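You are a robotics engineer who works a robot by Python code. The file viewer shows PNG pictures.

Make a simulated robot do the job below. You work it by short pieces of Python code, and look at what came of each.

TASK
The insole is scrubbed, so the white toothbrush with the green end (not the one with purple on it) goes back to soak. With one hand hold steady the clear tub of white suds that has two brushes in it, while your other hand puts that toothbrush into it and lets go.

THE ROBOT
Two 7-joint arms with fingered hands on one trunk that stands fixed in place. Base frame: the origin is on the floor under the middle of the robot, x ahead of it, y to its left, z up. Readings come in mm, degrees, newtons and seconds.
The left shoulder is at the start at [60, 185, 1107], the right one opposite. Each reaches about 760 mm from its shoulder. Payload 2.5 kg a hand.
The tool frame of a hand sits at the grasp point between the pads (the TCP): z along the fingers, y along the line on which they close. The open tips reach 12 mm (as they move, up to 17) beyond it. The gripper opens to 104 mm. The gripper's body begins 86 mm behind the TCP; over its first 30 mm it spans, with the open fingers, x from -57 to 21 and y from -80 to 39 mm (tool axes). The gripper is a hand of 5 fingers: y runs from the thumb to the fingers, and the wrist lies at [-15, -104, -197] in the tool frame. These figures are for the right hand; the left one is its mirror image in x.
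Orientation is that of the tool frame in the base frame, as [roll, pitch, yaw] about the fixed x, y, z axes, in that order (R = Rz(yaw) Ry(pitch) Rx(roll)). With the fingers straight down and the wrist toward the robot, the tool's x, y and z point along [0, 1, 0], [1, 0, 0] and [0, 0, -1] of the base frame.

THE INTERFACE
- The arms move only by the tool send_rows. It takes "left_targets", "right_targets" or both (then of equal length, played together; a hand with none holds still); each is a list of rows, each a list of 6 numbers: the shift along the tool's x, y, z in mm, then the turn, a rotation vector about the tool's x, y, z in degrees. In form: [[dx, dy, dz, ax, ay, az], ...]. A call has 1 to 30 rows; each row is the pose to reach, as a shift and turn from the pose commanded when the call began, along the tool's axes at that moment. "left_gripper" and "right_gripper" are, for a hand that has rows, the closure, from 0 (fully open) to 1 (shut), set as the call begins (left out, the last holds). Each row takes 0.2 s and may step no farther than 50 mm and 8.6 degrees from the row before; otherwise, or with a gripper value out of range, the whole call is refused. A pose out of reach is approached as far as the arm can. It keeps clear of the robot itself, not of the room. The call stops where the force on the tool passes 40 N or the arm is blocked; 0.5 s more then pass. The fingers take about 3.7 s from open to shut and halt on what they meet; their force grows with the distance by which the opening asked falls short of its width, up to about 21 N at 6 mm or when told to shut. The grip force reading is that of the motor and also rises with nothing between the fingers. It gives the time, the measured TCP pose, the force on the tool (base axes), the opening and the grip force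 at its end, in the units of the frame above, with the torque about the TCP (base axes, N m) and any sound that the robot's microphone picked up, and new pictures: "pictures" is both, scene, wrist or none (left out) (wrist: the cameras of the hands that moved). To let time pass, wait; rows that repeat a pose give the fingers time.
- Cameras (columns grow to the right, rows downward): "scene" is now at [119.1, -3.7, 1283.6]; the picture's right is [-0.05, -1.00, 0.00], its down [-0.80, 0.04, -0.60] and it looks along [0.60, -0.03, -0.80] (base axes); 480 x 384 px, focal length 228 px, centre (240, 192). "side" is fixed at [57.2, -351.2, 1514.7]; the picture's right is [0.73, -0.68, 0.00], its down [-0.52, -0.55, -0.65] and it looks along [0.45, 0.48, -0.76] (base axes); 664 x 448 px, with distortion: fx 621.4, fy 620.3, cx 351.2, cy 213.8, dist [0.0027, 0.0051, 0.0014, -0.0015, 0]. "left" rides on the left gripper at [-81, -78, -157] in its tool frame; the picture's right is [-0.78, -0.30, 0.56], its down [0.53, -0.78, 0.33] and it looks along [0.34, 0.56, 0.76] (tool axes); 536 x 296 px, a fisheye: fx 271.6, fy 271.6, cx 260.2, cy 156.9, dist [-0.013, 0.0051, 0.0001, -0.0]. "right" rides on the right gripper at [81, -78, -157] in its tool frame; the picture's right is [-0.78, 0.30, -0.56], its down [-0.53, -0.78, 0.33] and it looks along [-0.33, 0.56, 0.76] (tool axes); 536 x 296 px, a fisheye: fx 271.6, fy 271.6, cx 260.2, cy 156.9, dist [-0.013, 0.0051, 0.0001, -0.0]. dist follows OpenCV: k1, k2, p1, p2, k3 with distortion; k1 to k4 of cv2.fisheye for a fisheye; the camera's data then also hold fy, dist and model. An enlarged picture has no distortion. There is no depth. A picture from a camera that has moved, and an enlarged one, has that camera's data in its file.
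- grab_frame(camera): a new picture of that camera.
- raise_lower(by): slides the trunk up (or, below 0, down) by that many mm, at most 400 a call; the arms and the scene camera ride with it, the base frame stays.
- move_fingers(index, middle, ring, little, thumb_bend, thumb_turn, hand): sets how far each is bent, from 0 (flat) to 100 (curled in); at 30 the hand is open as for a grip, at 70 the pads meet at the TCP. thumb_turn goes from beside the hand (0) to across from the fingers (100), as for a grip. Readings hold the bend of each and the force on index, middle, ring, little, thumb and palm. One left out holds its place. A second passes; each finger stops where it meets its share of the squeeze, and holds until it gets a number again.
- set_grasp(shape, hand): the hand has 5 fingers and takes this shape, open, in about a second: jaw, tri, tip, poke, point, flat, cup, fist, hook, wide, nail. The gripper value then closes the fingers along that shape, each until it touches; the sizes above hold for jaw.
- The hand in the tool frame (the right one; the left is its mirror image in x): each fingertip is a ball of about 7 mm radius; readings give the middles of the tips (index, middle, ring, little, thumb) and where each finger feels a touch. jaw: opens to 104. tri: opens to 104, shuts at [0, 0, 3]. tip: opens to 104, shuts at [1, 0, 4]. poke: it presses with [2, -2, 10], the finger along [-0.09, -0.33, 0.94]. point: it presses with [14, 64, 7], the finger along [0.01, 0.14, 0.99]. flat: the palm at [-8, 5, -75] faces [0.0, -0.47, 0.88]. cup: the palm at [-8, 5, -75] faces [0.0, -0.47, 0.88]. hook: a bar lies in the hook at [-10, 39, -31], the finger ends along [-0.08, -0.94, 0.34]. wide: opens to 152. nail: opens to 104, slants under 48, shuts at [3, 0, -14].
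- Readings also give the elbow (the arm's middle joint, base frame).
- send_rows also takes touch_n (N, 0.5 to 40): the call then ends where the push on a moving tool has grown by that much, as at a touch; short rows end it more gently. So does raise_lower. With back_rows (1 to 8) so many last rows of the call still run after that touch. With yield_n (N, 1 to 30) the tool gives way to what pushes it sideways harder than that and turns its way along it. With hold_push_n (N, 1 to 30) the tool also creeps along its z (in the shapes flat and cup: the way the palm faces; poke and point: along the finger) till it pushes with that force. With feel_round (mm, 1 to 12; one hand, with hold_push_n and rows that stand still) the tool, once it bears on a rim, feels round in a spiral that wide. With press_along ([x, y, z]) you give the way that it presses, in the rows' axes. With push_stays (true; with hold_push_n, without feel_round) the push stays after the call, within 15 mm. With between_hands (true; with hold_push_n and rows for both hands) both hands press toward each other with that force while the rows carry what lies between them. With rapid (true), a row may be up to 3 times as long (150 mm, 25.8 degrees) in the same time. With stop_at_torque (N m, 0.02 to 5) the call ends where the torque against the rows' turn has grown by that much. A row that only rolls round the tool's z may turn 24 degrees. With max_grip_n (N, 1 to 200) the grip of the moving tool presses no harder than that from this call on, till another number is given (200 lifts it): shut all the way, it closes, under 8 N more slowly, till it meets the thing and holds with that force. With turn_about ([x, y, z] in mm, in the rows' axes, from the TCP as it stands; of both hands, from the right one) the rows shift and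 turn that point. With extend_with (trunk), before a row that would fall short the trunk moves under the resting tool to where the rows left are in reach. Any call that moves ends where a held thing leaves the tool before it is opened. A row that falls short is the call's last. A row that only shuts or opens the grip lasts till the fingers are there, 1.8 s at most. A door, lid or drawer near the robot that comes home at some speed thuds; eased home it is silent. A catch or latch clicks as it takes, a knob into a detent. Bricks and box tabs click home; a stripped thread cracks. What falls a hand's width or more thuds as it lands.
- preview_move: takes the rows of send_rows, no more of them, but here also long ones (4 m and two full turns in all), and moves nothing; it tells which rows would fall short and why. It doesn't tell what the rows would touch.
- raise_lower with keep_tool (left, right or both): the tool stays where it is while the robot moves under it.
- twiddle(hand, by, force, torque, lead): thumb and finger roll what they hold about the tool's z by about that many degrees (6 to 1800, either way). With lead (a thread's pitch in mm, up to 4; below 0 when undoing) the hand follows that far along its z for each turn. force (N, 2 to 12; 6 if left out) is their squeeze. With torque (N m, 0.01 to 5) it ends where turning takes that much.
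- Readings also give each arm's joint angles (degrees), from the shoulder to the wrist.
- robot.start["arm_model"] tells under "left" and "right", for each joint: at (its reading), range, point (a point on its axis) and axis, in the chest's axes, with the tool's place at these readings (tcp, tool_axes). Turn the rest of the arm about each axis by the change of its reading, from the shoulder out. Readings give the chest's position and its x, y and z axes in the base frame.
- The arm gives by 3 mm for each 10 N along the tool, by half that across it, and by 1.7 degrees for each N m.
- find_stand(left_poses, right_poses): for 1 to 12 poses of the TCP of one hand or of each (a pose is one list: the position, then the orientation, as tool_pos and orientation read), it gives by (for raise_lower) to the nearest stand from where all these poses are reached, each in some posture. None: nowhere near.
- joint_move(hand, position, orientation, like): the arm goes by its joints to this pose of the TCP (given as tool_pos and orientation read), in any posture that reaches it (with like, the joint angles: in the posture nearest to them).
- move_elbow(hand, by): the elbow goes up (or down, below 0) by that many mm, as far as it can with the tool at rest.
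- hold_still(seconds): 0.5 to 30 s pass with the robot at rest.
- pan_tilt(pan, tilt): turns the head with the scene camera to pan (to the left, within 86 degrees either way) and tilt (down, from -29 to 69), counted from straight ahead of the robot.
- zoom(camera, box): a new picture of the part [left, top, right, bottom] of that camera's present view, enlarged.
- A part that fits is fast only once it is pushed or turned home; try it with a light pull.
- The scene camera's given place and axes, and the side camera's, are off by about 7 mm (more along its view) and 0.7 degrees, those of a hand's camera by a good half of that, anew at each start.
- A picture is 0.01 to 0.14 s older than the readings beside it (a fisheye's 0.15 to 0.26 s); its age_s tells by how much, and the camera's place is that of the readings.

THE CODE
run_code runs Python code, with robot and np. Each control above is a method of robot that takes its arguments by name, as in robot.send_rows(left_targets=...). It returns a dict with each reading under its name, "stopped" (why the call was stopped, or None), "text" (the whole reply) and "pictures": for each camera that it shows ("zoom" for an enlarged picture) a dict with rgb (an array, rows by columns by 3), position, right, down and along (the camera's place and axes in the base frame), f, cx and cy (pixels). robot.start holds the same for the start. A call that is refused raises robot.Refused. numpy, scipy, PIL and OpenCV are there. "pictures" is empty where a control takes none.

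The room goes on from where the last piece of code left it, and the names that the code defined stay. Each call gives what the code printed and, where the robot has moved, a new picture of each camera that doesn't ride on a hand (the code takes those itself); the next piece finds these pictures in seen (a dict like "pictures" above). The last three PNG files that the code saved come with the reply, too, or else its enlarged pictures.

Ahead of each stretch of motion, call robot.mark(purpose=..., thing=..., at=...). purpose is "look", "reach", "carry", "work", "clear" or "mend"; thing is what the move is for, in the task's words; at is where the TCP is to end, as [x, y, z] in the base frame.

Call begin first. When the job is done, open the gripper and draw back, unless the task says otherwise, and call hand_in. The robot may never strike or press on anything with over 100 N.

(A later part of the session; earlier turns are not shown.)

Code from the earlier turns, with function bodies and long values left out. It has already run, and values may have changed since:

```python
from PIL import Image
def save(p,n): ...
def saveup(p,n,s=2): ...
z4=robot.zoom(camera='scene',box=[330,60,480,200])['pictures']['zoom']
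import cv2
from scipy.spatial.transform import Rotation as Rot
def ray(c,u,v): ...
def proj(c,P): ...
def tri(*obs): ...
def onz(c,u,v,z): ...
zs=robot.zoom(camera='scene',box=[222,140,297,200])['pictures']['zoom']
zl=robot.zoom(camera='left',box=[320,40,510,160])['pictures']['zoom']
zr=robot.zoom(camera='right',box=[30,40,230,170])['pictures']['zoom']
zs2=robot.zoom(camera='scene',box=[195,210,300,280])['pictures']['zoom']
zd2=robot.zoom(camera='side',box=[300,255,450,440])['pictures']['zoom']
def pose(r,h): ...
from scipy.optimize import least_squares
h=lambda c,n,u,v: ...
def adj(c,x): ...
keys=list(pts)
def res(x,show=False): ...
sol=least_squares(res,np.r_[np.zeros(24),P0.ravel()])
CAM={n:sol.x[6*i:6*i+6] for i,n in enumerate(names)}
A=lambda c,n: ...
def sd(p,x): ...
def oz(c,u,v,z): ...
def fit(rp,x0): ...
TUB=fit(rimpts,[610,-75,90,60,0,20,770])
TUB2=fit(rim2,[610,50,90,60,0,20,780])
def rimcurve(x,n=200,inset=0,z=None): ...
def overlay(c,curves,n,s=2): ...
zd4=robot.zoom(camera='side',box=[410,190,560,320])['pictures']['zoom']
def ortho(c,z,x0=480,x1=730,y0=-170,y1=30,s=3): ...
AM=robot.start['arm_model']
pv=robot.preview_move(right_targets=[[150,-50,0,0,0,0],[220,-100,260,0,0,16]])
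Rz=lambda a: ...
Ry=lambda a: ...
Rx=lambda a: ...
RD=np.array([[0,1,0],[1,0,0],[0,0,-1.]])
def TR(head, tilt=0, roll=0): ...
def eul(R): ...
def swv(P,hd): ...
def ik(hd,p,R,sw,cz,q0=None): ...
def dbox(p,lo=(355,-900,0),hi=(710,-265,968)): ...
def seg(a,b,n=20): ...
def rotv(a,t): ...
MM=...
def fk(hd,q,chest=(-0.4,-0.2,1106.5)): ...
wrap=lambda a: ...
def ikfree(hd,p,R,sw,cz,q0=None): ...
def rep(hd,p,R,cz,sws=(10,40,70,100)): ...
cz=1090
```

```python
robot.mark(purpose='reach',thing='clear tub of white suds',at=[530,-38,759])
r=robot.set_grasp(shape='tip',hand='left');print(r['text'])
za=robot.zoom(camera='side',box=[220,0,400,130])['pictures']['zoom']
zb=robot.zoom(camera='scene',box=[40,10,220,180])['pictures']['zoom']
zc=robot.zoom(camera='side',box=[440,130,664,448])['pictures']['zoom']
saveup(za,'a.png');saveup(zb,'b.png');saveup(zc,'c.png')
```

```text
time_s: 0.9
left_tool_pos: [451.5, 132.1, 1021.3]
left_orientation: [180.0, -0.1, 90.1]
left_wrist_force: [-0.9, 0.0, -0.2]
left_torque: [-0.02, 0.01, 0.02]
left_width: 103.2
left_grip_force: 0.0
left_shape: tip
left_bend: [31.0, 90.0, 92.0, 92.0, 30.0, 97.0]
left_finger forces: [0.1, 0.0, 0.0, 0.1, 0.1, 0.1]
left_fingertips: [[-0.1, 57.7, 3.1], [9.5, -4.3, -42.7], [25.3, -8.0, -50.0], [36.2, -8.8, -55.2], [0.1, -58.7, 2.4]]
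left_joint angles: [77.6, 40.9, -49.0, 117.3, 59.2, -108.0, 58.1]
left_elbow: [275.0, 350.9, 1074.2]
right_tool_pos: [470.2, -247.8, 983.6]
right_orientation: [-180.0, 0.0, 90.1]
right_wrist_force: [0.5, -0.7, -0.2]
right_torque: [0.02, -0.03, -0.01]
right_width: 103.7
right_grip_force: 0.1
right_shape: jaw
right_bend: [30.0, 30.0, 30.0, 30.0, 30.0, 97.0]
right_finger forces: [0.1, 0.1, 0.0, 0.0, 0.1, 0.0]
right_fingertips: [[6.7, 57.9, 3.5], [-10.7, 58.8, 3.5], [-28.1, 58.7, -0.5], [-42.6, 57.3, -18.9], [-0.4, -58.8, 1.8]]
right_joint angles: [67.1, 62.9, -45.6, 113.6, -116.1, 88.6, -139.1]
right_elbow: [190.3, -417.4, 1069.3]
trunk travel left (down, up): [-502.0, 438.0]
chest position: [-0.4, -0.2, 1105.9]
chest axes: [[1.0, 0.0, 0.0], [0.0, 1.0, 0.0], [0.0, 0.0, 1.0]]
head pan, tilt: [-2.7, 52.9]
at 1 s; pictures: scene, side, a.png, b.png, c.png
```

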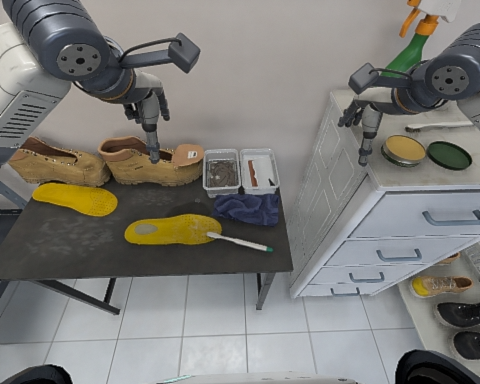

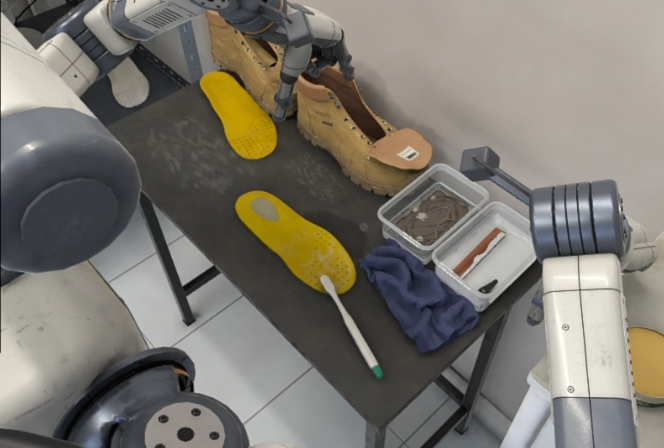

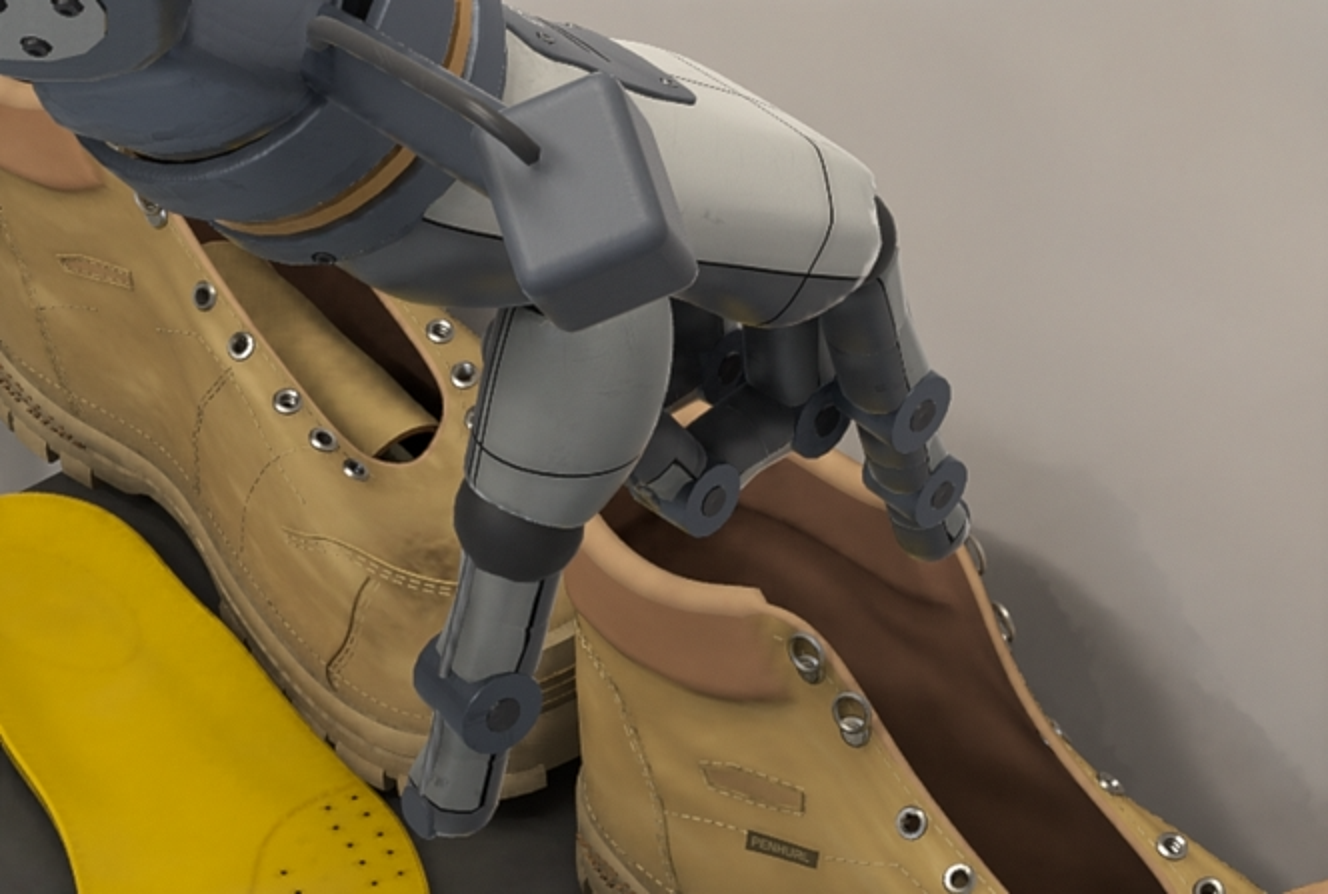

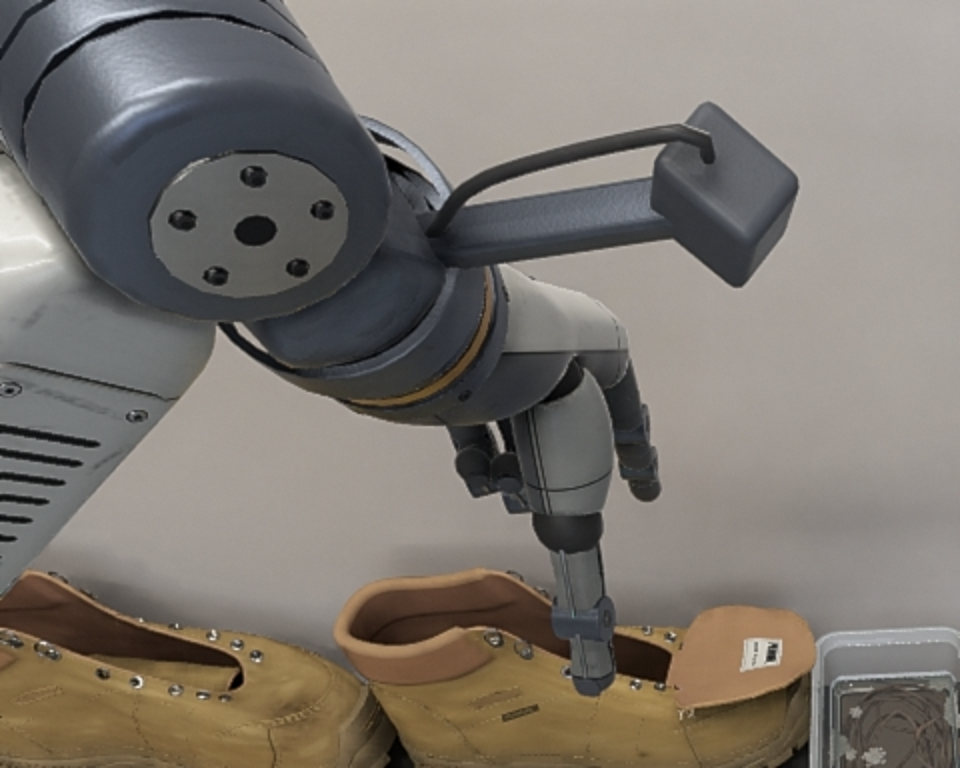

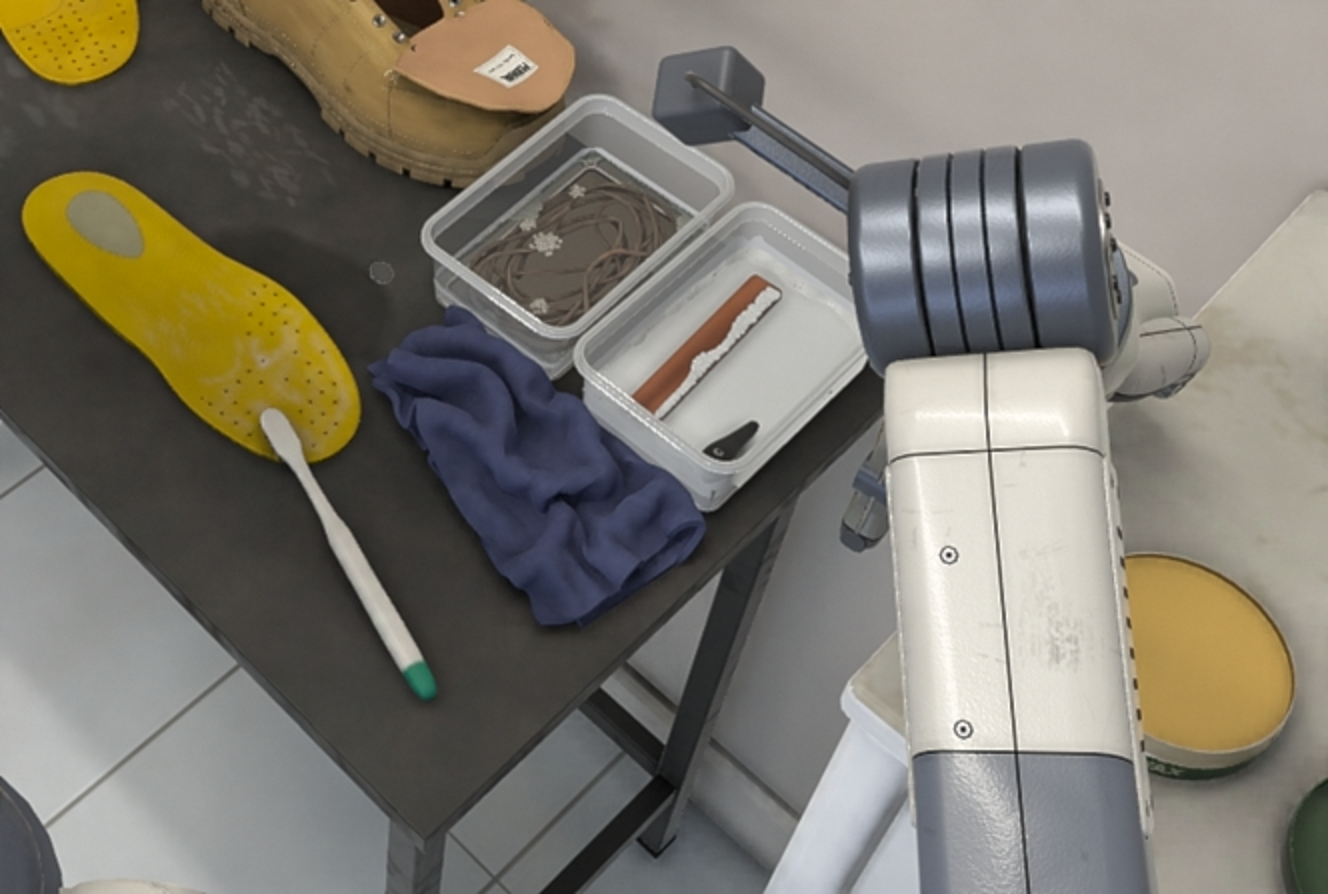

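```python
pL,RL=pose(r,'left')
def ontool(c,u,v,p,R,x):
    o,d=ray(c,u,v);o=R.T@(o-p);d=R.T@d;return (o+d*(x-o[0])/d[0]).round(0)
c=A(za,'d')
for n,u,v,x in[('tip',930,530,0),('DIP',940,492,-10),('PIP',922,412,-13),('MCP',855,245,-9),('mDIP',712,498,1),('mPIP',820,425,1),('rPIP',722,360,18),('thIP',502,714,-11),('thMCP',520,525,0),('thtip',452,800,0),('thbase',578,330,0),('cam',590,200,-83)]:
    print(n,ontool(c,u/2,v/2,pL,RL,x))
print('dresser near corner',tri((A(z4,'s'),400/2,700/2),(A(zc,'d'),848/2,686/2)))
print('dresser far corner',tri((A(z4,'s'),145/2,168/2),(A(zc,'d'),1315/2,190/2)))
print('tin',tri((A(z4,'s'),552/2,482/2),(A(zc,'d'),1170/2,655/2)))
```

```text
tip [ 0. 57.  4.]
DIP [-10.  51. -13.]
PIP [-13.  43. -36.]
MCP [ -9.  31. -75.]
mDIP [  1.   5. -29.]
mPIP [  1.  31. -32.]
rPIP [ 18.  23. -41.]
thIP [-11. -55. -20.]
thMCP [  0. -39. -47.]
thtip [  0. -60.   3.]
thbase [  0. -24. -78.]
cam [ -83.  -84. -169.]
dresser near corner (array([ 372. , -273.1,  953.6]), [1.0, 1.0])
dresser far corner (array([ 702.7, -273.1,  962.6]), [0.2, 0.2])
tin (array([ 444.8, -344. ,  983.7]), [0.5, 0.5])
at 1 s; pictures: none, as the robot has not moved
```

```python
def handsph(hd,w,tri_=False):
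    S=[]
    def cap(a,b,ra,rb,n=4):
        for t in np.linspace(0,1,n):S.append(np.r_[np.array(a)*(1-t)+np.array(b)*t,ra*(1-t)+rb*t])
    g=w/2
    tip,dip,pip,mcp=(0,7+g,4),(2,20+.6*g,-11),(5,33+.2*g,-35),(9,28,-76)
    cap(tip,dip,7,9,3);cap((0,-8-g,3),(0,-19-.7*g,-16),7.5,10,3)
    cap(dip,pip,9,9,3);cap(pip,mcp,9,13)
    cap((0,-19-.7*g,-16),(0,-24-.3*g,-43),10,11,3);cap((0,-24-.3*g,-43),(0,-30,-85),12,18)
    for x,dz in[(-11,0),(-27,-7),(-43,-14)]:
        cap((x,4,-29+dz),(x,31,-32+dz),9,9,3);cap((x,31,-32+dz),(x-3,26,-78+dz/2),9,13,3)
    for x0,x1 in[(7,-2),(-15,-15),(-42,-30)]:cap((x0,26,-78),(x1,-42,-116),14,22)
    cap((-15,-58,-136),(-15,-104,-197),34,42,3);cap((10,-72,-154),(70,-82,-165),8,8,4);S.append([83,-84,-168,23])
    S=np.array(S)
    if hd=='left':S[:,0]*=-1
    return S
def place(S,p,R): return np.c_[S[:,:3]@R.T+p,S[:,3]]
def dss(a,b): return np.linalg.norm(a[:,None,:3]-b[None,:,:3],axis=2)-a[:,None,3]-b[None,:,3]
def dense(P,st=5):
    return np.vstack([np.linspace(a,b,max(2,int(np.linalg.norm(b-a)/st)+1))[:-1] for a,b in zip(P[:-1],P[1:])])
sph=lambda P,r:np.c_[P,np.full(len(P),r)]
RIM=sph(dense(rimcurve(TUB,inset=3,z=762.5)),3.2);RIM2=sph(dense(rimcurve(TUB2,inset=3,z=762.5)),3.2)
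BROWN=sph(seg([553,-67,727],[658,-59,727]),10);BLACK=sph(seg([537,-118,752],[600,-112,721]),6)
def elbow(hd,W,sw,cz):
    S=np.array([60,185 if hd=='left' else -185,cz]);d=np.linalg.norm(W-S);n=(W-S)/d
    a=(270.7**2-260.8**2+d*d)/(2*d);rr=np.sqrt(max(270.7**2-a*a,0))
    dn=np.array([0,0,-1.]);dn-=n*(dn@n);dn/=np.linalg.norm(dn);out=np.cross(n,dn)*(1 if hd=='left' else -1)
    return S+a*n+rr*(np.cos(np.radians(sw))*dn+np.sin(np.radians(sw))*out),d
def wrist(hd,p,R): return p+R@np.array([15 if hd=='left' else -15,-104,-197])
def rimpt(s):
    # s<=0: mm along the near wall to the right of the corner; s>0: degrees round the near-left corner
    cx,cy,a,b,th,r_,zz=TUB;rr=r_-3.5
    q=np.array([-(a-r_)-rr,(b-r_)+s,0]) if s<=0 else np.array([-(a-r_)-rr*np.cos(np.radians(s)),(b-r_)+rr*np.sin(np.radians(s)),0])
    return Rz(th)@q+[cx,cy,759],th-max(s,0)
def evalp(pr,Rr,pl,Rl,cz=1106,ups=(0,30,60)):
    L=place(handsph('left',4),pl,Rl);WL=wrist('left',pl,Rl);L2=np.vstack([L,sph(seg(elbow('left',WL,60,cz)[0],WL,8),36)])
    o={};hh=[]
    for up in ups:
        p=pr+[0,0,up];Rr_=place(handsph('right',26),p,Rr);W=wrist('right',p,Rr)
        hh.append(dss(np.vstack([Rr_,sph(seg(elbow('right',W,50,cz)[0],W,8),36)]),L2).min())
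        if up==0:
            o['Rrim']=dss(Rr_,np.vstack([RIM,RIM2,BROWN,BLACK])).min();o['reach']=elbow('right',W,50,cz)[1]
            o['dr']=min(dbox(seg(elbow('right',W,sw,cz)[0],W),(364,-900,0),(710,-267,963)).min() for sw in(50,70,90))-38
            o['wall']=712-(Rr_[:,0]+Rr_[:,3]).max()
    o['hh']=min(hh);o['Lrim']=min(dss(L[16:],np.vstack([RIM,RIM2])).min(),dss(L,RIM2).min())
    return {k:round(float(v),1) for k,v in o.items()}
for name,pr,Rr in[('C',[578,-93,762],TR(-85,-4,12)),('C2',[585,-90,760],TR(-90,-6,10)),('C3',[570,-98,766],TR(-82,-4,15)),('B',[638,-90,755],TR(90,26,18))]:
    out=[]
    for s in(-5,0,20,35,45):
        for tl in(0,10,20,30):
            for ro in(0,-10,-20):
                pl,hd_=rimpt(s);e=evalp(np.array(pr,float),Rr,pl,TR(hd_,tl,ro));out.append((min(e['hh'],e['Lrim']*6),s,tl,ro,e))
    out.sort(key=lambda t:-t[0]);print(name)
    for o in out[:5]:print('  ',o[1:])
    print('  noroll',[o[1:] for o in out if o[3]==0][:2])
```

```text
C
   (0, 20, -20, {'Rrim': 0.1, 'reach': 522.4, 'dr': 98.9, 'wall': 45.3, 'hh': 25.3, 'Lrim': 11.0})
   (0, 30, -20, {'Rrim': 0.1, 'reach': 522.4, 'dr': 98.9, 'wall': 45.3, 'hh': 27.6, 'Lrim': 4.2})
   (-5, 30, -20, {'Rrim': 0.1, 'reach': 522.4, 'dr': 98.9, 'wall': 45.3, 'hh': 24.1, 'Lrim': 4.2})
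   (20, 20, -20, {'Rrim': 0.1, 'reach': 522.4, 'dr': 98.9, 'wall': 45.3, 'hh': 24.1, 'Lrim': 8.2})
   (35, 30, -20, {'Rrim': 0.1, 'reach': 522.4, 'dr': 98.9, 'wall': 45.3, 'hh': 23.8, 'Lrim': 4.4})
  noroll [(20, 30, 0, {'Rrim': 0.1, 'reach': 522.4, 'dr': 98.9, 'wall': 45.3, 'hh': 16.9, 'Lrim': 4.0}), (35, 30, 0, {'Rrim': 0.1, 'reach': 522.4, 'dr': 98.9, 'wall': 45.3, 'hh': 11.6, 'Lrim': 4.1})]
C2
   (0, 20, -20, {'Rrim': 2.4, 'reach': 532.3, 'dr': 150.1, 'wall': 40.3, 'hh': 27.2, 'Lrim': 11.0})
   (20, 20, -20, {'Rrim': 2.4, 'reach': 532.3, 'dr': 150.1, 'wall': 40.3, 'hh': 26.5, 'Lrim': 8.2})
   (35, 30, -20, {'Rrim': 2.4, 'reach': 532.3, 'dr': 150.1, 'wall': 40.3, 'hh': 26.2, 'Lrim': 4.4})
   (-5, 30, -20, {'Rrim': 2.4, 'reach': 532.3, 'dr': 150.1, 'wall': 40.3, 'hh': 27.9, 'Lrim': 4.2})
   (0, 30, -20, {'Rrim': 2.4, 'reach': 532.3, 'dr': 150.1, 'wall': 40.3, 'hh': 30.8, 'Lrim': 4.2})
  noroll [(35, 30, 0, {'Rrim': 2.4, 'reach': 532.3, 'dr': 150.1, 'wall': 40.3, 'hh': 11.6, 'Lrim': 4.1}), (20, 30, 0, {'Rrim': 2.4, 'reach': 532.3, 'dr': 150.1, 'wall': 40.3, 'hh': 9.6, 'Lrim': 4.0})]
C3
   (0, 20, -20, {'Rrim': -2.6, 'reach': 506.8, 'dr': 65.8, 'wall': 55.0, 'hh': 26.0, 'Lrim': 11.0})
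   (35, 30, -20, {'Rrim': -2.6, 'reach': 506.8, 'dr': 65.8, 'wall': 55.0, 'hh': 25.6, 'Lrim': 4.4})
   (0, 30, -20, {'Rrim': -2.6, 'reach': 506.8, 'dr': 65.8, 'wall': 55.0, 'hh': 28.7, 'Lrim': 4.2})
   (-5, 30, -20, {'Rrim': -2.6, 'reach': 506.8, 'dr': 65.8, 'wall': 55.0, 'hh': 24.5, 'Lrim': 4.2})
   (20, 20, -20, {'Rrim': -2.6, 'reach': 506.8, 'dr': 65.8, 'wall': 55.0, 'hh': 24.3, 'Lrim': 8.2})
  noroll [(20, 30, 0, {'Rrim': -2.6, 'reach': 506.8, 'dr': 65.8, 'wall': 55.0, 'hh': 20.3, 'Lrim': 4.0}), (20, 20, 0, {'Rrim': -2.6, 'reach': 506.8, 'dr': 65.8, 'wall': 55.0, 'hh': 15.9, 'Lrim': 8.0})]
B
   (0, 20, -20, {'Rrim': 5.5, 'reach': 519.8, 'dr': 45.4, 'wall': 41.3, 'hh': 34.3, 'Lrim': 11.0})
   (-5, 20, -20, {'Rrim': 5.5, 'reach': 519.8, 'dr': 45.4, 'wall': 41.3, 'hh': 33.7, 'Lrim': 10.0})
   (0, 10, -20, {'Rrim': 5.5, 'reach': 519.8, 'dr': 45.4, 'wall': 41.3, 'hh': 33.5, 'Lrim': 13.0})
   (-5, 10, -20, {'Rrim': 5.5, 'reach': 519.8, 'dr': 45.4, 'wall': 41.3, 'hh': 32.8, 'Lrim': 12.0})
   (0, 0, -20, {'Rrim': 5.5, 'reach': 519.8, 'dr': 45.4, 'wall': 41.3, 'hh': 32.2, 'Lrim': 14.3})
  noroll [(0, 20, 0, {'Rrim': 5.5, 'reach': 519.8, 'dr': 45.4, 'wall': 41.3, 'hh': 20.0, 'Lrim': 8.9}), (20, 20, 0, {'Rrim': 5.5, 'reach': 519.8, 'dr': 45.4, 'wall': 41.3, 'hh': 16.8, 'Lrim': 8.0})]
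at 1 s; pictures: none, as the robot has not moved
```

```python
dbox0=dbox
def dbox(p,lo=(364,-900,0),hi=(710,-267,963)): return dbox0(p,lo,hi)
cz=1106
for t in(-15,-24):
    print('pick',t);rep('right',[373,-29,719],TR(-15.7,t),cz,(40,60,80,100,120))
print('mid');rep('right',[470,-70,820],TR(-55,-12,5),cz,(20,40,60,80,100))
print('rel');rep('right',[567,-88,766],TR(-90,-4,10),cz,(20,40,60,80,100))
CMD={'left':(np.array([451.5,132,1021.2]),RD.copy()),'right':(np.array([470.1,-247.9,983.6]),RD.copy())}
def rows(hd,poses):
    p0,R0_=CMD[hd]
    return [list(map(float,np.r_[R0_.T@(np.array(p)-p0),np.degrees(Rot.from_matrix(R0_.T@R).as_rotvec())])) for p,R in poses]
for t in(-24,-18,-10):
    print(t,robot.preview_move(right_targets=rows('right',[([430,-150,985],TR(-5,t/4)),([372,-45,790],TR(-15.7,t)),([373,-29,719],TR(-15.7,t)),([373,-29,780],TR(-15.7,t)),([470,-70,820],TR(-55,-12,5)),([560,-88,830],TR(-90,-4,10)),([567,-88,766],TR(-90,-4,10))]))['text'])
print(robot.preview_move(left_targets=rows('left',[([520,-40,800],TR(0,22,-15)),([528,-43,759],TR(0,22,-15))]))['text'])
```

```text
pick -15
  40 [ 18.  28. -61. 119.  -6. -82.  87.] [174.  82. -93.] 0.0 el [ 144. -298.  874.] wr [255. -64. 906.] dr 186.0
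  60 [ 36.  34. -81. 119.   2. -83. 104.] [-178.   83.  -76.] 0.0 el [ 202. -319.  918.] wr [255. -64. 906.] dr 148.0
  80 [  57.   33. -103.  119.    9.  -81.  122.] [-171.   81.  -58.] 0.0 el [ 255. -316.  972.] wr [255. -64. 906.] dr 109.0
  100 [  74.   26. -123.  119.   16.  -77.  139.] [-164.   77.  -41.] 0.0 el [ 297. -290. 1029.] wr [255. -64. 906.] dr 88.0
  120 [  88.   15. -139.  119.   21.  -72.  156.] [-159.   72.  -24.] 0.0 el [ 323. -243. 1082.] wr [255. -64. 906.] dr 117.0
pick -24
  40 [ 11.  32. -55. 120.  -6. -70.  89.] [174.  70. -91.] 0.0 el [ 115. -315.  875.] wr [247. -91. 893.] dr 190.0
  60 [ 30.  39. -77. 120.  -3. -71. 108.] [177.  71. -72.] 0.0 el [ 174. -341.  916.] wr [247. -91. 893.] dr 162.0
  80 [  52.   39. -102.  120.    1.  -72.  126.] [-179.   72.  -54.] 0.0 el [ 232. -341.  966.] wr [247. -91. 893.] dr 128.0
  100 [  71.   33. -124.  120.    4.  -71.  145.] [-176.   71.  -35.] 0.0 el [ 280. -317. 1020.] wr [247. -91. 893.] dr 96.0
  120 [  85.   21. -141.  120.    7.  -69.  164.] [-173.   69.  -16.] 0.0 el [ 314. -270. 1070.] wr [247. -91. 893.] dr 101.0
mid
  20 [  31.    2.  -36.  103.  -14. -115.   85.] [166. 115. -95.] 0.0 el [ 212. -185.  882.] wr [ 373.  -32. 1018.] dr 164.0
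  40 [  41.   14.  -50.  103.    6. -116.  102.] [-174.  116.  -78.] 0.0 el [ 245. -234.  915.] wr [ 373.  -32. 1018.] dr 118.0
  60 [  55.   22.  -67.  103.   25. -112.  119.] [-155.  112.  -61.] 0.0 el [ 276. -268.  965.] wr [ 373.  -32. 1018.] dr 82.0
  80 [  72.   25.  -87.  103.   41. -103.  133.] [-139.  103.  -47.] 0.0 el [ 300. -282. 1027.] wr [ 373.  -32. 1018.] dr 86.0
  100 [  88.   23. -107.  103.   55.  -91.  144.] [-125.   91.  -36.] 0.0 el [ 315. -275. 1093.] wr [ 373.  -32. 1018.] dr 128.0
rel
  20 [ 61. -12. -29.  31.  -7. -98. 113.] [173.  98. -67.] 0.0 el [ 298. -121.  994.] wr [537. -19. 977.] dr 164.0
  40 [ 64.  -8. -47.  31.  13. -98. 119.] [-167.   98.  -61.] 0.0 el [ 305. -134. 1003.] wr [537. -19. 977.] dr 151.0
  60 [ 69.  -5. -66.  31.  33. -95. 124.] [-147.   95.  -56.] 0.0 el [ 311. -144. 1016.] wr [537. -19. 977.] dr 144.0
  80 [ 74.  -4. -85.  31.  52. -92. 128.] [-128.   92.  -52.] 0.0 el [ 317. -148. 1032.] wr [537. -19. 977.] dr 145.0
  100 [  79.   -4. -104.   31.   72.  -87.  130.] [-108.   87.  -50.] 0.0 el [ 321. -147. 1049.] wr [537. -19. 977.] dr 154.0
-24 right hand would fall short: row 3, 4 (row 3: joint 3, 5 at its end (1 is at the shoulder); short by 74.0 mm and 1.0 degrees; another posture of the arm reaches the last pose; with extend_with the robot looks for a place from which the rows are in reach)
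right fingertips at the last pose, as now bent (base frame): [[574.0, -144.0, 753.0], [557.0, -145.0, 750.0], [540.0, -146.0, 753.0], [523.0, -147.0, 771.0], [566.0, -29.0, 774.0]]
-18 every row is in reach
right fingertips at the last pose, as now bent (base frame): [[574.0, -144.0, 753.0], [557.0, -145.0, 750.0], [540.0, -146.0, 753.0], [523.0, -147.0, 771.0], [566.0, -29.0, 774.0]]
-10 every row is in reach
right fingertips at the last pose, as now bent (base frame): [[574.0, -144.0, 753.0], [557.0, -145.0, 750.0], [540.0, -146.0, 753.0], [523.0, -147.0, 771.0], [566.0, -29.0, 774.0]]
every row is in reach
left fingertips at the last pose, as now bent (base frame): [[584.0, -39.0, 770.0], [513.0, -20.0, 792.0], [507.0, -3.0, 793.0], [504.0, 9.0, 794.0], [471.0, -50.0, 743.0]]
at 1 s; pictures: scene, side
```

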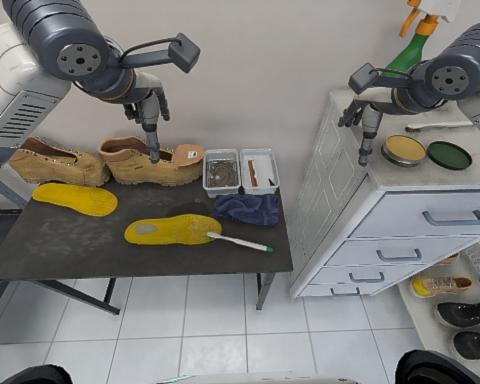

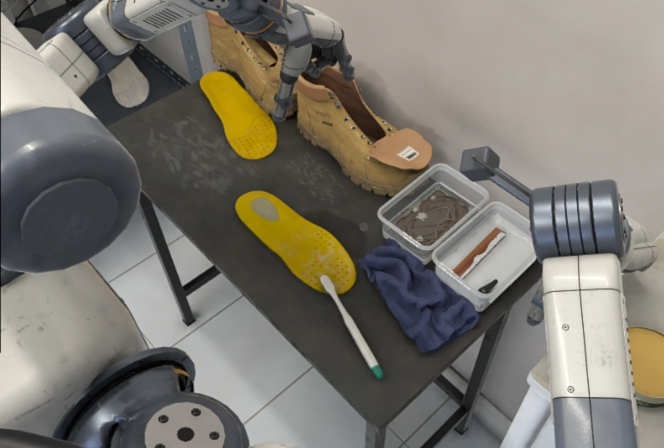

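```python
out=[]
for y in(-86,-90):
  for hd_r in(-90,-85):
    for ro_r in(10,16):
      for tl_r in(-2,1):
        pr=np.array([556.,y,768]);Rr=TR(hd_r,tl_r,ro_r)
        for s,tl,ro in[(0,24,-15),(15,24,-15),(0,24,-20),(25,24,-20)]:
            pl,hd_=rimpt(s);e=evalp(pr,Rr,pl,TR(hd_,tl,ro),ups=(0,20,40,70));out.append((min(e['hh'],e['Rrim']*5,(523-e['reach'])*4),y,hd_r,tl_r,ro_r,s,tl,ro,e))
out.sort(key=lambda t:-t[0])
for o in out[:12]:print(o)
for t,ro in[(-15,0),(-15,-5),(-15,5),(-12,0)]:
    print('pick',t,ro);rep('right',[370,-41,718],TR(-15.7,t,ro),1106,(80,90,100,110,120))
```

```text
(16.4, -90, -90, 1, 16, 0, 24, -20, {'Rrim': 3.7, 'reach': 518.8, 'dr': 89.0, 'wall': 46.8, 'hh': 16.4, 'Lrim': 8.6})
(16.1, -90, -90, -2, 16, 0, 24, -20, {'Rrim': 3.9, 'reach': 508.4, 'dr': 72.1, 'wall': 56.5, 'hh': 16.1, 'Lrim': 8.6})
(15.8, -90, -85, 1, 16, 0, 24, -20, {'Rrim': 4.3, 'reach': 514.8, 'dr': 81.3, 'wall': 50.1, 'hh': 15.8, 'Lrim': 8.6})
(15.6, -90, -90, 1, 16, 0, 24, -15, {'Rrim': 3.7, 'reach': 518.8, 'dr': 89.0, 'wall': 46.8, 'hh': 15.6, 'Lrim': 7.6})
(15.6, -90, -85, -2, 16, 0, 24, -20, {'Rrim': 4.4, 'reach': 504.2, 'dr': 66.1, 'wall': 59.8, 'hh': 15.6, 'Lrim': 8.6})
(15.3, -90, -90, -2, 16, 0, 24, -15, {'Rrim': 3.9, 'reach': 508.4, 'dr': 72.1, 'wall': 56.5, 'hh': 15.3, 'Lrim': 7.6})
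(15.0, -90, -90, 1, 16, 25, 24, -20, {'Rrim': 3.7, 'reach': 518.8, 'dr': 89.0, 'wall': 46.8, 'hh': 15.0, 'Lrim': 6.0})
(15.0, -90, -85, 1, 16, 0, 24, -15, {'Rrim': 4.3, 'reach': 514.8, 'dr': 81.3, 'wall': 50.1, 'hh': 15.0, 'Lrim': 7.6})
(14.9, -90, -85, -2, 16, 0, 24, -15, {'Rrim': 4.4, 'reach': 504.2, 'dr': 66.1, 'wall': 59.8, 'hh': 14.9, 'Lrim': 7.6})
(14.7, -90, -90, -2, 16, 25, 24, -20, {'Rrim': 3.9, 'reach': 508.4, 'dr': 72.1, 'wall': 56.5, 'hh': 14.7, 'Lrim': 6.0})
(14.6, -90, -85, -2, 16, 25, 24, -20, {'Rrim': 4.4, 'reach': 504.2, 'dr': 66.1, 'wall': 59.8, 'hh': 14.6, 'Lrim': 6.0})
(14.6, -90, -85, 1, 16, 25, 24, -20, {'Rrim': 4.3, 'reach': 514.8, 'dr': 81.3, 'wall': 50.1, 'hh': 14.6, 'Lrim': 6.0})
pick -15 0
  80 [  55.   36. -103.  120.    8.  -80.  121.] [-172.   80.  -59.] 0.0 el [ 246. -328.  971.] wr [252. -76. 905.] dr 117.0
  90 [  65.   33. -114.  120.   11.  -79.  130.] [-169.   79.  -50.] 0.0 el [ 270. -318.  999.] wr [252. -76. 905.] dr 99.0
  100 [  74.   29. -123.  120.   14.  -77.  138.] [-166.   77.  -42.] 0.0 el [ 291. -303. 1028.] wr [252. -76. 905.] dr 91.0
  110 [  81.   24. -132.  120.   16.  -75.  147.] [-164.   75.  -33.] 0.0 el [ 307. -282. 1055.] wr [252. -76. 905.] dr 96.0
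  120 [  88.   18. -139.  120.   19.  -72.  156.] [-161.   72.  -24.] 0.0 el [ 320. -256. 1081.] wr [252. -76. 905.] dr 111.0
pick -15 -5
  80 [  55.   34. -107.  120.    2.  -85.  125.] [-178.   85.  -55.] 0.0 el [ 250. -319.  967.] wr [236. -69. 895.] dr 114.0
  90 [  65.   31. -117.  120.    6.  -84.  134.] [-174.   84.  -46.] 0.0 el [ 274. -307.  994.] wr [236. -69. 895.] dr 95.0
  100 [  73.   26. -126.  120.    9.  -83.  143.] [-171.   83.  -37.] 0.0 el [ 295. -289. 1021.] wr [236. -69. 895.] dr 88.0
  110 [  80.   21. -134.  120.   13.  -81.  152.] [-167.   81.  -28.] 0.0 el [ 311. -267. 1048.] wr [236. -69. 895.] dr 94.0
  120 [  86.   14. -141.  120.   16.  -79.  160.] [-164.   79.  -20.] 0.0 el [ 323. -240. 1072.] wr [236. -69. 895.] dr 112.0
pick -15 5
  80 [ 55.  38. -99. 119.  15. -76. 116.] [-165.   76.  -64.] 0.0 el [ 243. -335.  975.] wr [268. -83. 913.] dr 114.0
  90 [  65.   36. -110.  119.   17.  -74.  125.] [-163.   74.  -55.] 0.0 el [ 266. -327. 1004.] wr [268. -83. 913.] dr 99.0
  100 [  75.   32. -121.  119.   19.  -71.  133.] [-161.   71.  -47.] 0.0 el [ 287. -313. 1033.] wr [268. -83. 913.] dr 92.0
  110 [  83.   27. -130.  119.   21.  -68.  142.] [-159.   68.  -38.] 0.0 el [ 303. -294. 1061.] wr [268. -83. 913.] dr 96.0
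  120 [  89.   21. -138.  119.   22.  -64.  151.] [-158.   64.  -29.] 0.0 el [ 316. -270. 1088.] wr [268. -83. 913.] dr 109.0
pick -12 0
  80 [  57.   34. -103.  119.   10.  -83.  119.] [-170.   83.  -61.] 0.0 el [ 253. -319.  973.] wr [254. -66. 908.] dr 110.0
  90 [  66.   31. -114.  119.   14.  -81.  128.] [-166.   81.  -52.] 0.0 el [ 276. -309. 1001.] wr [254. -66. 908.] dr 94.0
  100 [  75.   27. -123.  119.   17.  -79.  137.] [-163.   79.  -43.] 0.0 el [ 296. -293. 1030.] wr [254. -66. 908.] dr 89.0
  110 [  82.   22. -131.  119.   20.  -76.  145.] [-160.   76.  -35.] 0.0 el [ 311. -272. 1058.] wr [254. -66. 908.] dr 98.0
  120 [  88.   16. -139.  119.   23.  -73.  154.] [-157.   73.  -26.] 0.0 el [ 322. -247. 1084.] wr [254. -66. 908.] dr 116.0
at 1 s; pictures: none, as the robot has not moved
```

```python
from scipy.interpolate import PchipInterpolator, CubicSpline
def path(keys,n,ease=True,ts=None):
    K=np.array(keys,float)
    if ts is None:
        d=np.maximum(np.linalg.norm(np.diff(K[:,:3],axis=0),axis=1),4*np.linalg.norm(np.diff(K[:,3:],axis=0),axis=1));ts=np.r_[0,np.cumsum(d)]/d.sum()
    f=PchipInterpolator(ts,K);u=np.arange(1,n+1)/n
    if ease:u=.35*u+.65*(3*u**2-2*u**3)
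    return [(k[:3],TR(*k[3:])) for k in f(u)]
G0=np.array([352.8,-100,711.5]);H0=np.array([403.1,78.7,722.2]);bd=(H0-G0)/np.linalg.norm(H0-G0)
GP=G0+63*bd;print(GP,np.linalg.norm(H0-G0),np.degrees(np.arctan2(bd[1],bd[0])))
Rp=TR(-15.7,-14,4);TP=GP-3.5*Rp[:,2];PRE=TP+np.array([0,-3,50]);print(TP,PRE)
P1=path([[470.1,-247.9,983.6,0,0,0],[425,-175,982,-4,-1,1],[385,-90,900,-11,-7,3],list(PRE)+[-15.7,-14,4]],16)
for p,R in P1:
    W=wrist('right',p,R);Sx=place(handsph('right',80),p,R)
    print(p.round(0),[int(dbox(seg(elbow('right',W,sw,1106)[0],W)).min()) for sw in(50,70,90,110)],(dbox(Sx[:,:3])-Sx[:,3]).min().round(0))
print(robot.preview_move(right_targets=rows('right',P1+[(TP,Rp),(TP-[0,0,4],Rp)]))['text'])
```

```text
[369.8414641  -39.45706492 715.12512258] 185.95233260166432 74.27929227870165
[369.84793656 -40.3362825  718.51288505] [369.84793656 -43.3362825  768.51288505]
[ 464. -239.  984.] [145, 186, 214, 218] 26.0
[ 455. -225.  983.] [144, 186, 216, 220] 37.0
[ 445. -209.  983.] [141, 185, 217, 223] 52.0
[ 434. -190.  983.] [136, 182, 220, 229] 61.0
[ 423. -171.  982.] [128, 176, 221, 236] 71.0
[ 412. -150.  972.] [120, 164, 216, 237] 78.0
[ 402. -129.  954.] [115, 150, 203, 229] 86.0
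[ 393. -109.  929.] [114, 137, 186, 217] 96.0
[386. -93. 905.] [117, 128, 170, 203] 103.0
[381. -80. 882.] [121, 123, 155, 190] 111.0
[377. -69. 859.] [128, 120, 142, 175] 120.0
[374. -60. 836.] [135, 117, 129, 161] 128.0
[372. -53. 814.] [143, 117, 119, 148] 133.0
[371. -48. 795.] [148, 118, 111, 136] 137.0
[370. -45. 780.] [152, 120, 106, 127] 139.0
[370. -43. 769.] [155, 122, 104, 120] 140.0
every row is in reach
right fingertips at the last pose, as now bent (base frame): [[427.0, -48.0, 708.0], [424.0, -64.0, 703.0], [419.0, -81.0, 703.0], [413.0, -99.0, 718.0], [313.0, -24.0, 716.0]]
at 1 s; pictures: scene, side
```

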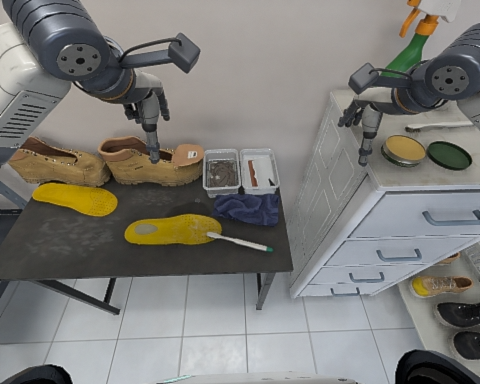

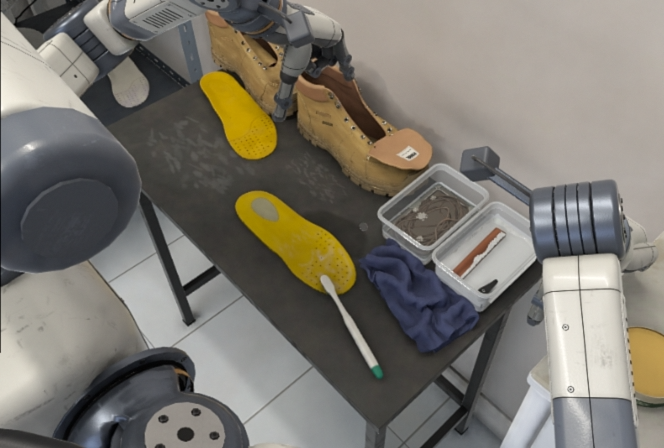

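```python
def go(right=None,left=None,**kw):
    a={}
    if right is not None:a['right_targets']=rows('right',right)
    if left is not None:a['left_targets']=rows('left',left)
    r=robot.send_rows(**a,**kw)
    for hd,P in(('right',right),('left',left)):
        if P is not None: CMD[hd]=(np.array(P[-1][0],float),P[-1][1]) if not r['stopped'] else pose(r,hd)
    print(r['text']);return r
robot.mark(purpose='reach',thing='white toothbrush with the green end',at=[float(v) for v in TP.round()])
r=robot.set_grasp(shape='tip',hand='right');print(r['stopped'],r['right_wrist_force'],r['right_finger forces'])
r=go(right=P1,right_gripper=0.70,pictures='wrist')
R1=robot.grab_frame(camera='right')['pictures']['right'];saveup(R1,'a.png');r1=r
```

```text
None [-0.8, 0.3, -0.3] [0.0, 0.0, 0.0, 0.0, 0.0, 0.0]
time_s: 5.4
left_tool_pos: [451.6, 132.0, 1021.2]
left_orientation: [180.0, 0.0, 90.0]
left_wrist_force: [-0.8, -0.1, -0.1]
left_torque: [0.0, -0.01, 0.03]
left_width: 104.1
left_grip_force: 0.0
left_shape: tip
left_bend: [30.0, 93.0, 95.0, 96.0, 30.0, 97.0]
left_finger forces: [0.1, 0.0, 0.1, 0.0, 0.0, 0.0]
left_fingertips: [[0.2, 58.2, 1.5], [9.3, -4.4, -47.0], [24.7, -7.6, -55.7], [35.8, -7.8, -61.5], [-0.3, -60.4, 1.7]]
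left_joint angles: [77.6, 40.9, -49.0, 117.3, 59.2, -108.0, 58.1]
left_elbow: [275.0, 350.9, 1074.2]
right_tool_pos: [370.3, -43.7, 768.8]
right_orientation: [-175.9, -13.7, 74.4]
right_wrist_force: [0.0, -0.1, -0.2]
right_torque: [0.01, 0.0, -0.03]
right_width: 29.2
right_grip_force: 0.0
right_shape: tip
right_bend: [58.0, 93.0, 95.0, 96.0, 59.0, 100.0]
right_finger forces: [0.1, 0.0, 0.0, 0.1, 0.0, 0.1]
right_fingertips: [[0.0, 22.2, 4.4], [-9.5, -3.7, -46.7], [-25.0, -7.4, -54.8], [-36.2, -7.7, -61.5], [0.6, -23.7, 2.9]]
right_joint angles: [48.9, 38.8, -83.5, 127.3, -162.0, 87.3, -74.8]
right_elbow: [230.8, -339.2, 963.8]
right joints allow a turn about the tool's z of: [320.0, -90.0]
trunk travel left (down, up): [-502.0, 438.0]
chest position: [-0.4, -0.1, 1105.8]
chest axes: [[1.0, 0.0, -0.0001], [0.0, 1.0, -0.0001], [0.0001, 0.0001, 1.0]]
head pan, tilt: [-2.7, 52.9]
at 5 s; pictures: scene, side, a.png
```

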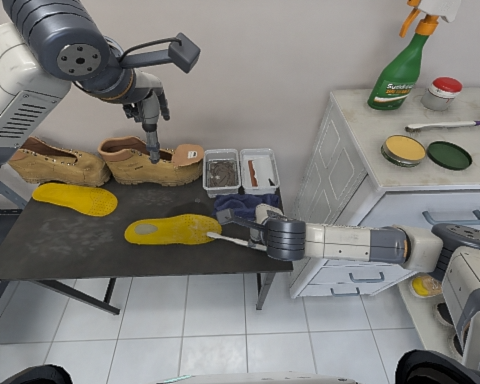

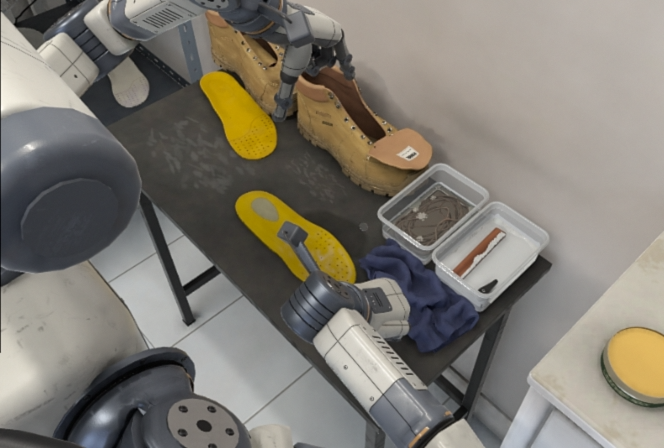

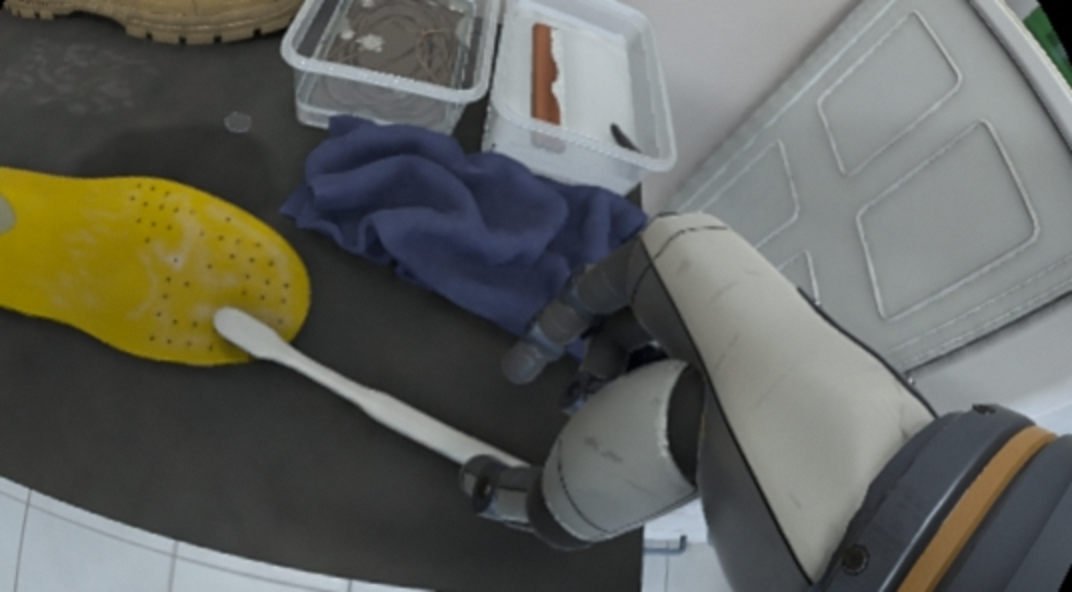

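```python
def AH(c,n,R,cam=None):
    x=(CAM if cam is None else cam)[n];M=R@RD.T
    return adj(c,np.r_[M@x[:3],M@x[3:]])
p1,Rr1=pose(r1,'right')
zr3=robot.zoom(camera='right',box=[80,90,290,270])['pictures']['zoom']
zr4=robot.zoom(camera='right',box=[180,0,350,120])['pictures']['zoom']
zl3=robot.zoom(camera='left',box=[400,150,520,250])['pictures']['zoom']
PT=dict(zip(keys,sol.x[24:].reshape(-1,3)))
tips=p1+np.array(r1['right_fingertips'])@Rr1.T
cur=[PT[k][None] for k in PT]+[tips[[0]],tips[[4]],seg(G0,H0),GP[None],rimcurve(TUB),rimcurve(TUB2)]
overlay(AH(zr3,'r',Rr1),cur,'a.png');overlay(AH(zr4,'r',Rr1),cur,'b.png');overlay(A(zl3,'l'),cur,'c.png')
```

```text
at 5 s; pictures: a.png, b.png, c.png
```

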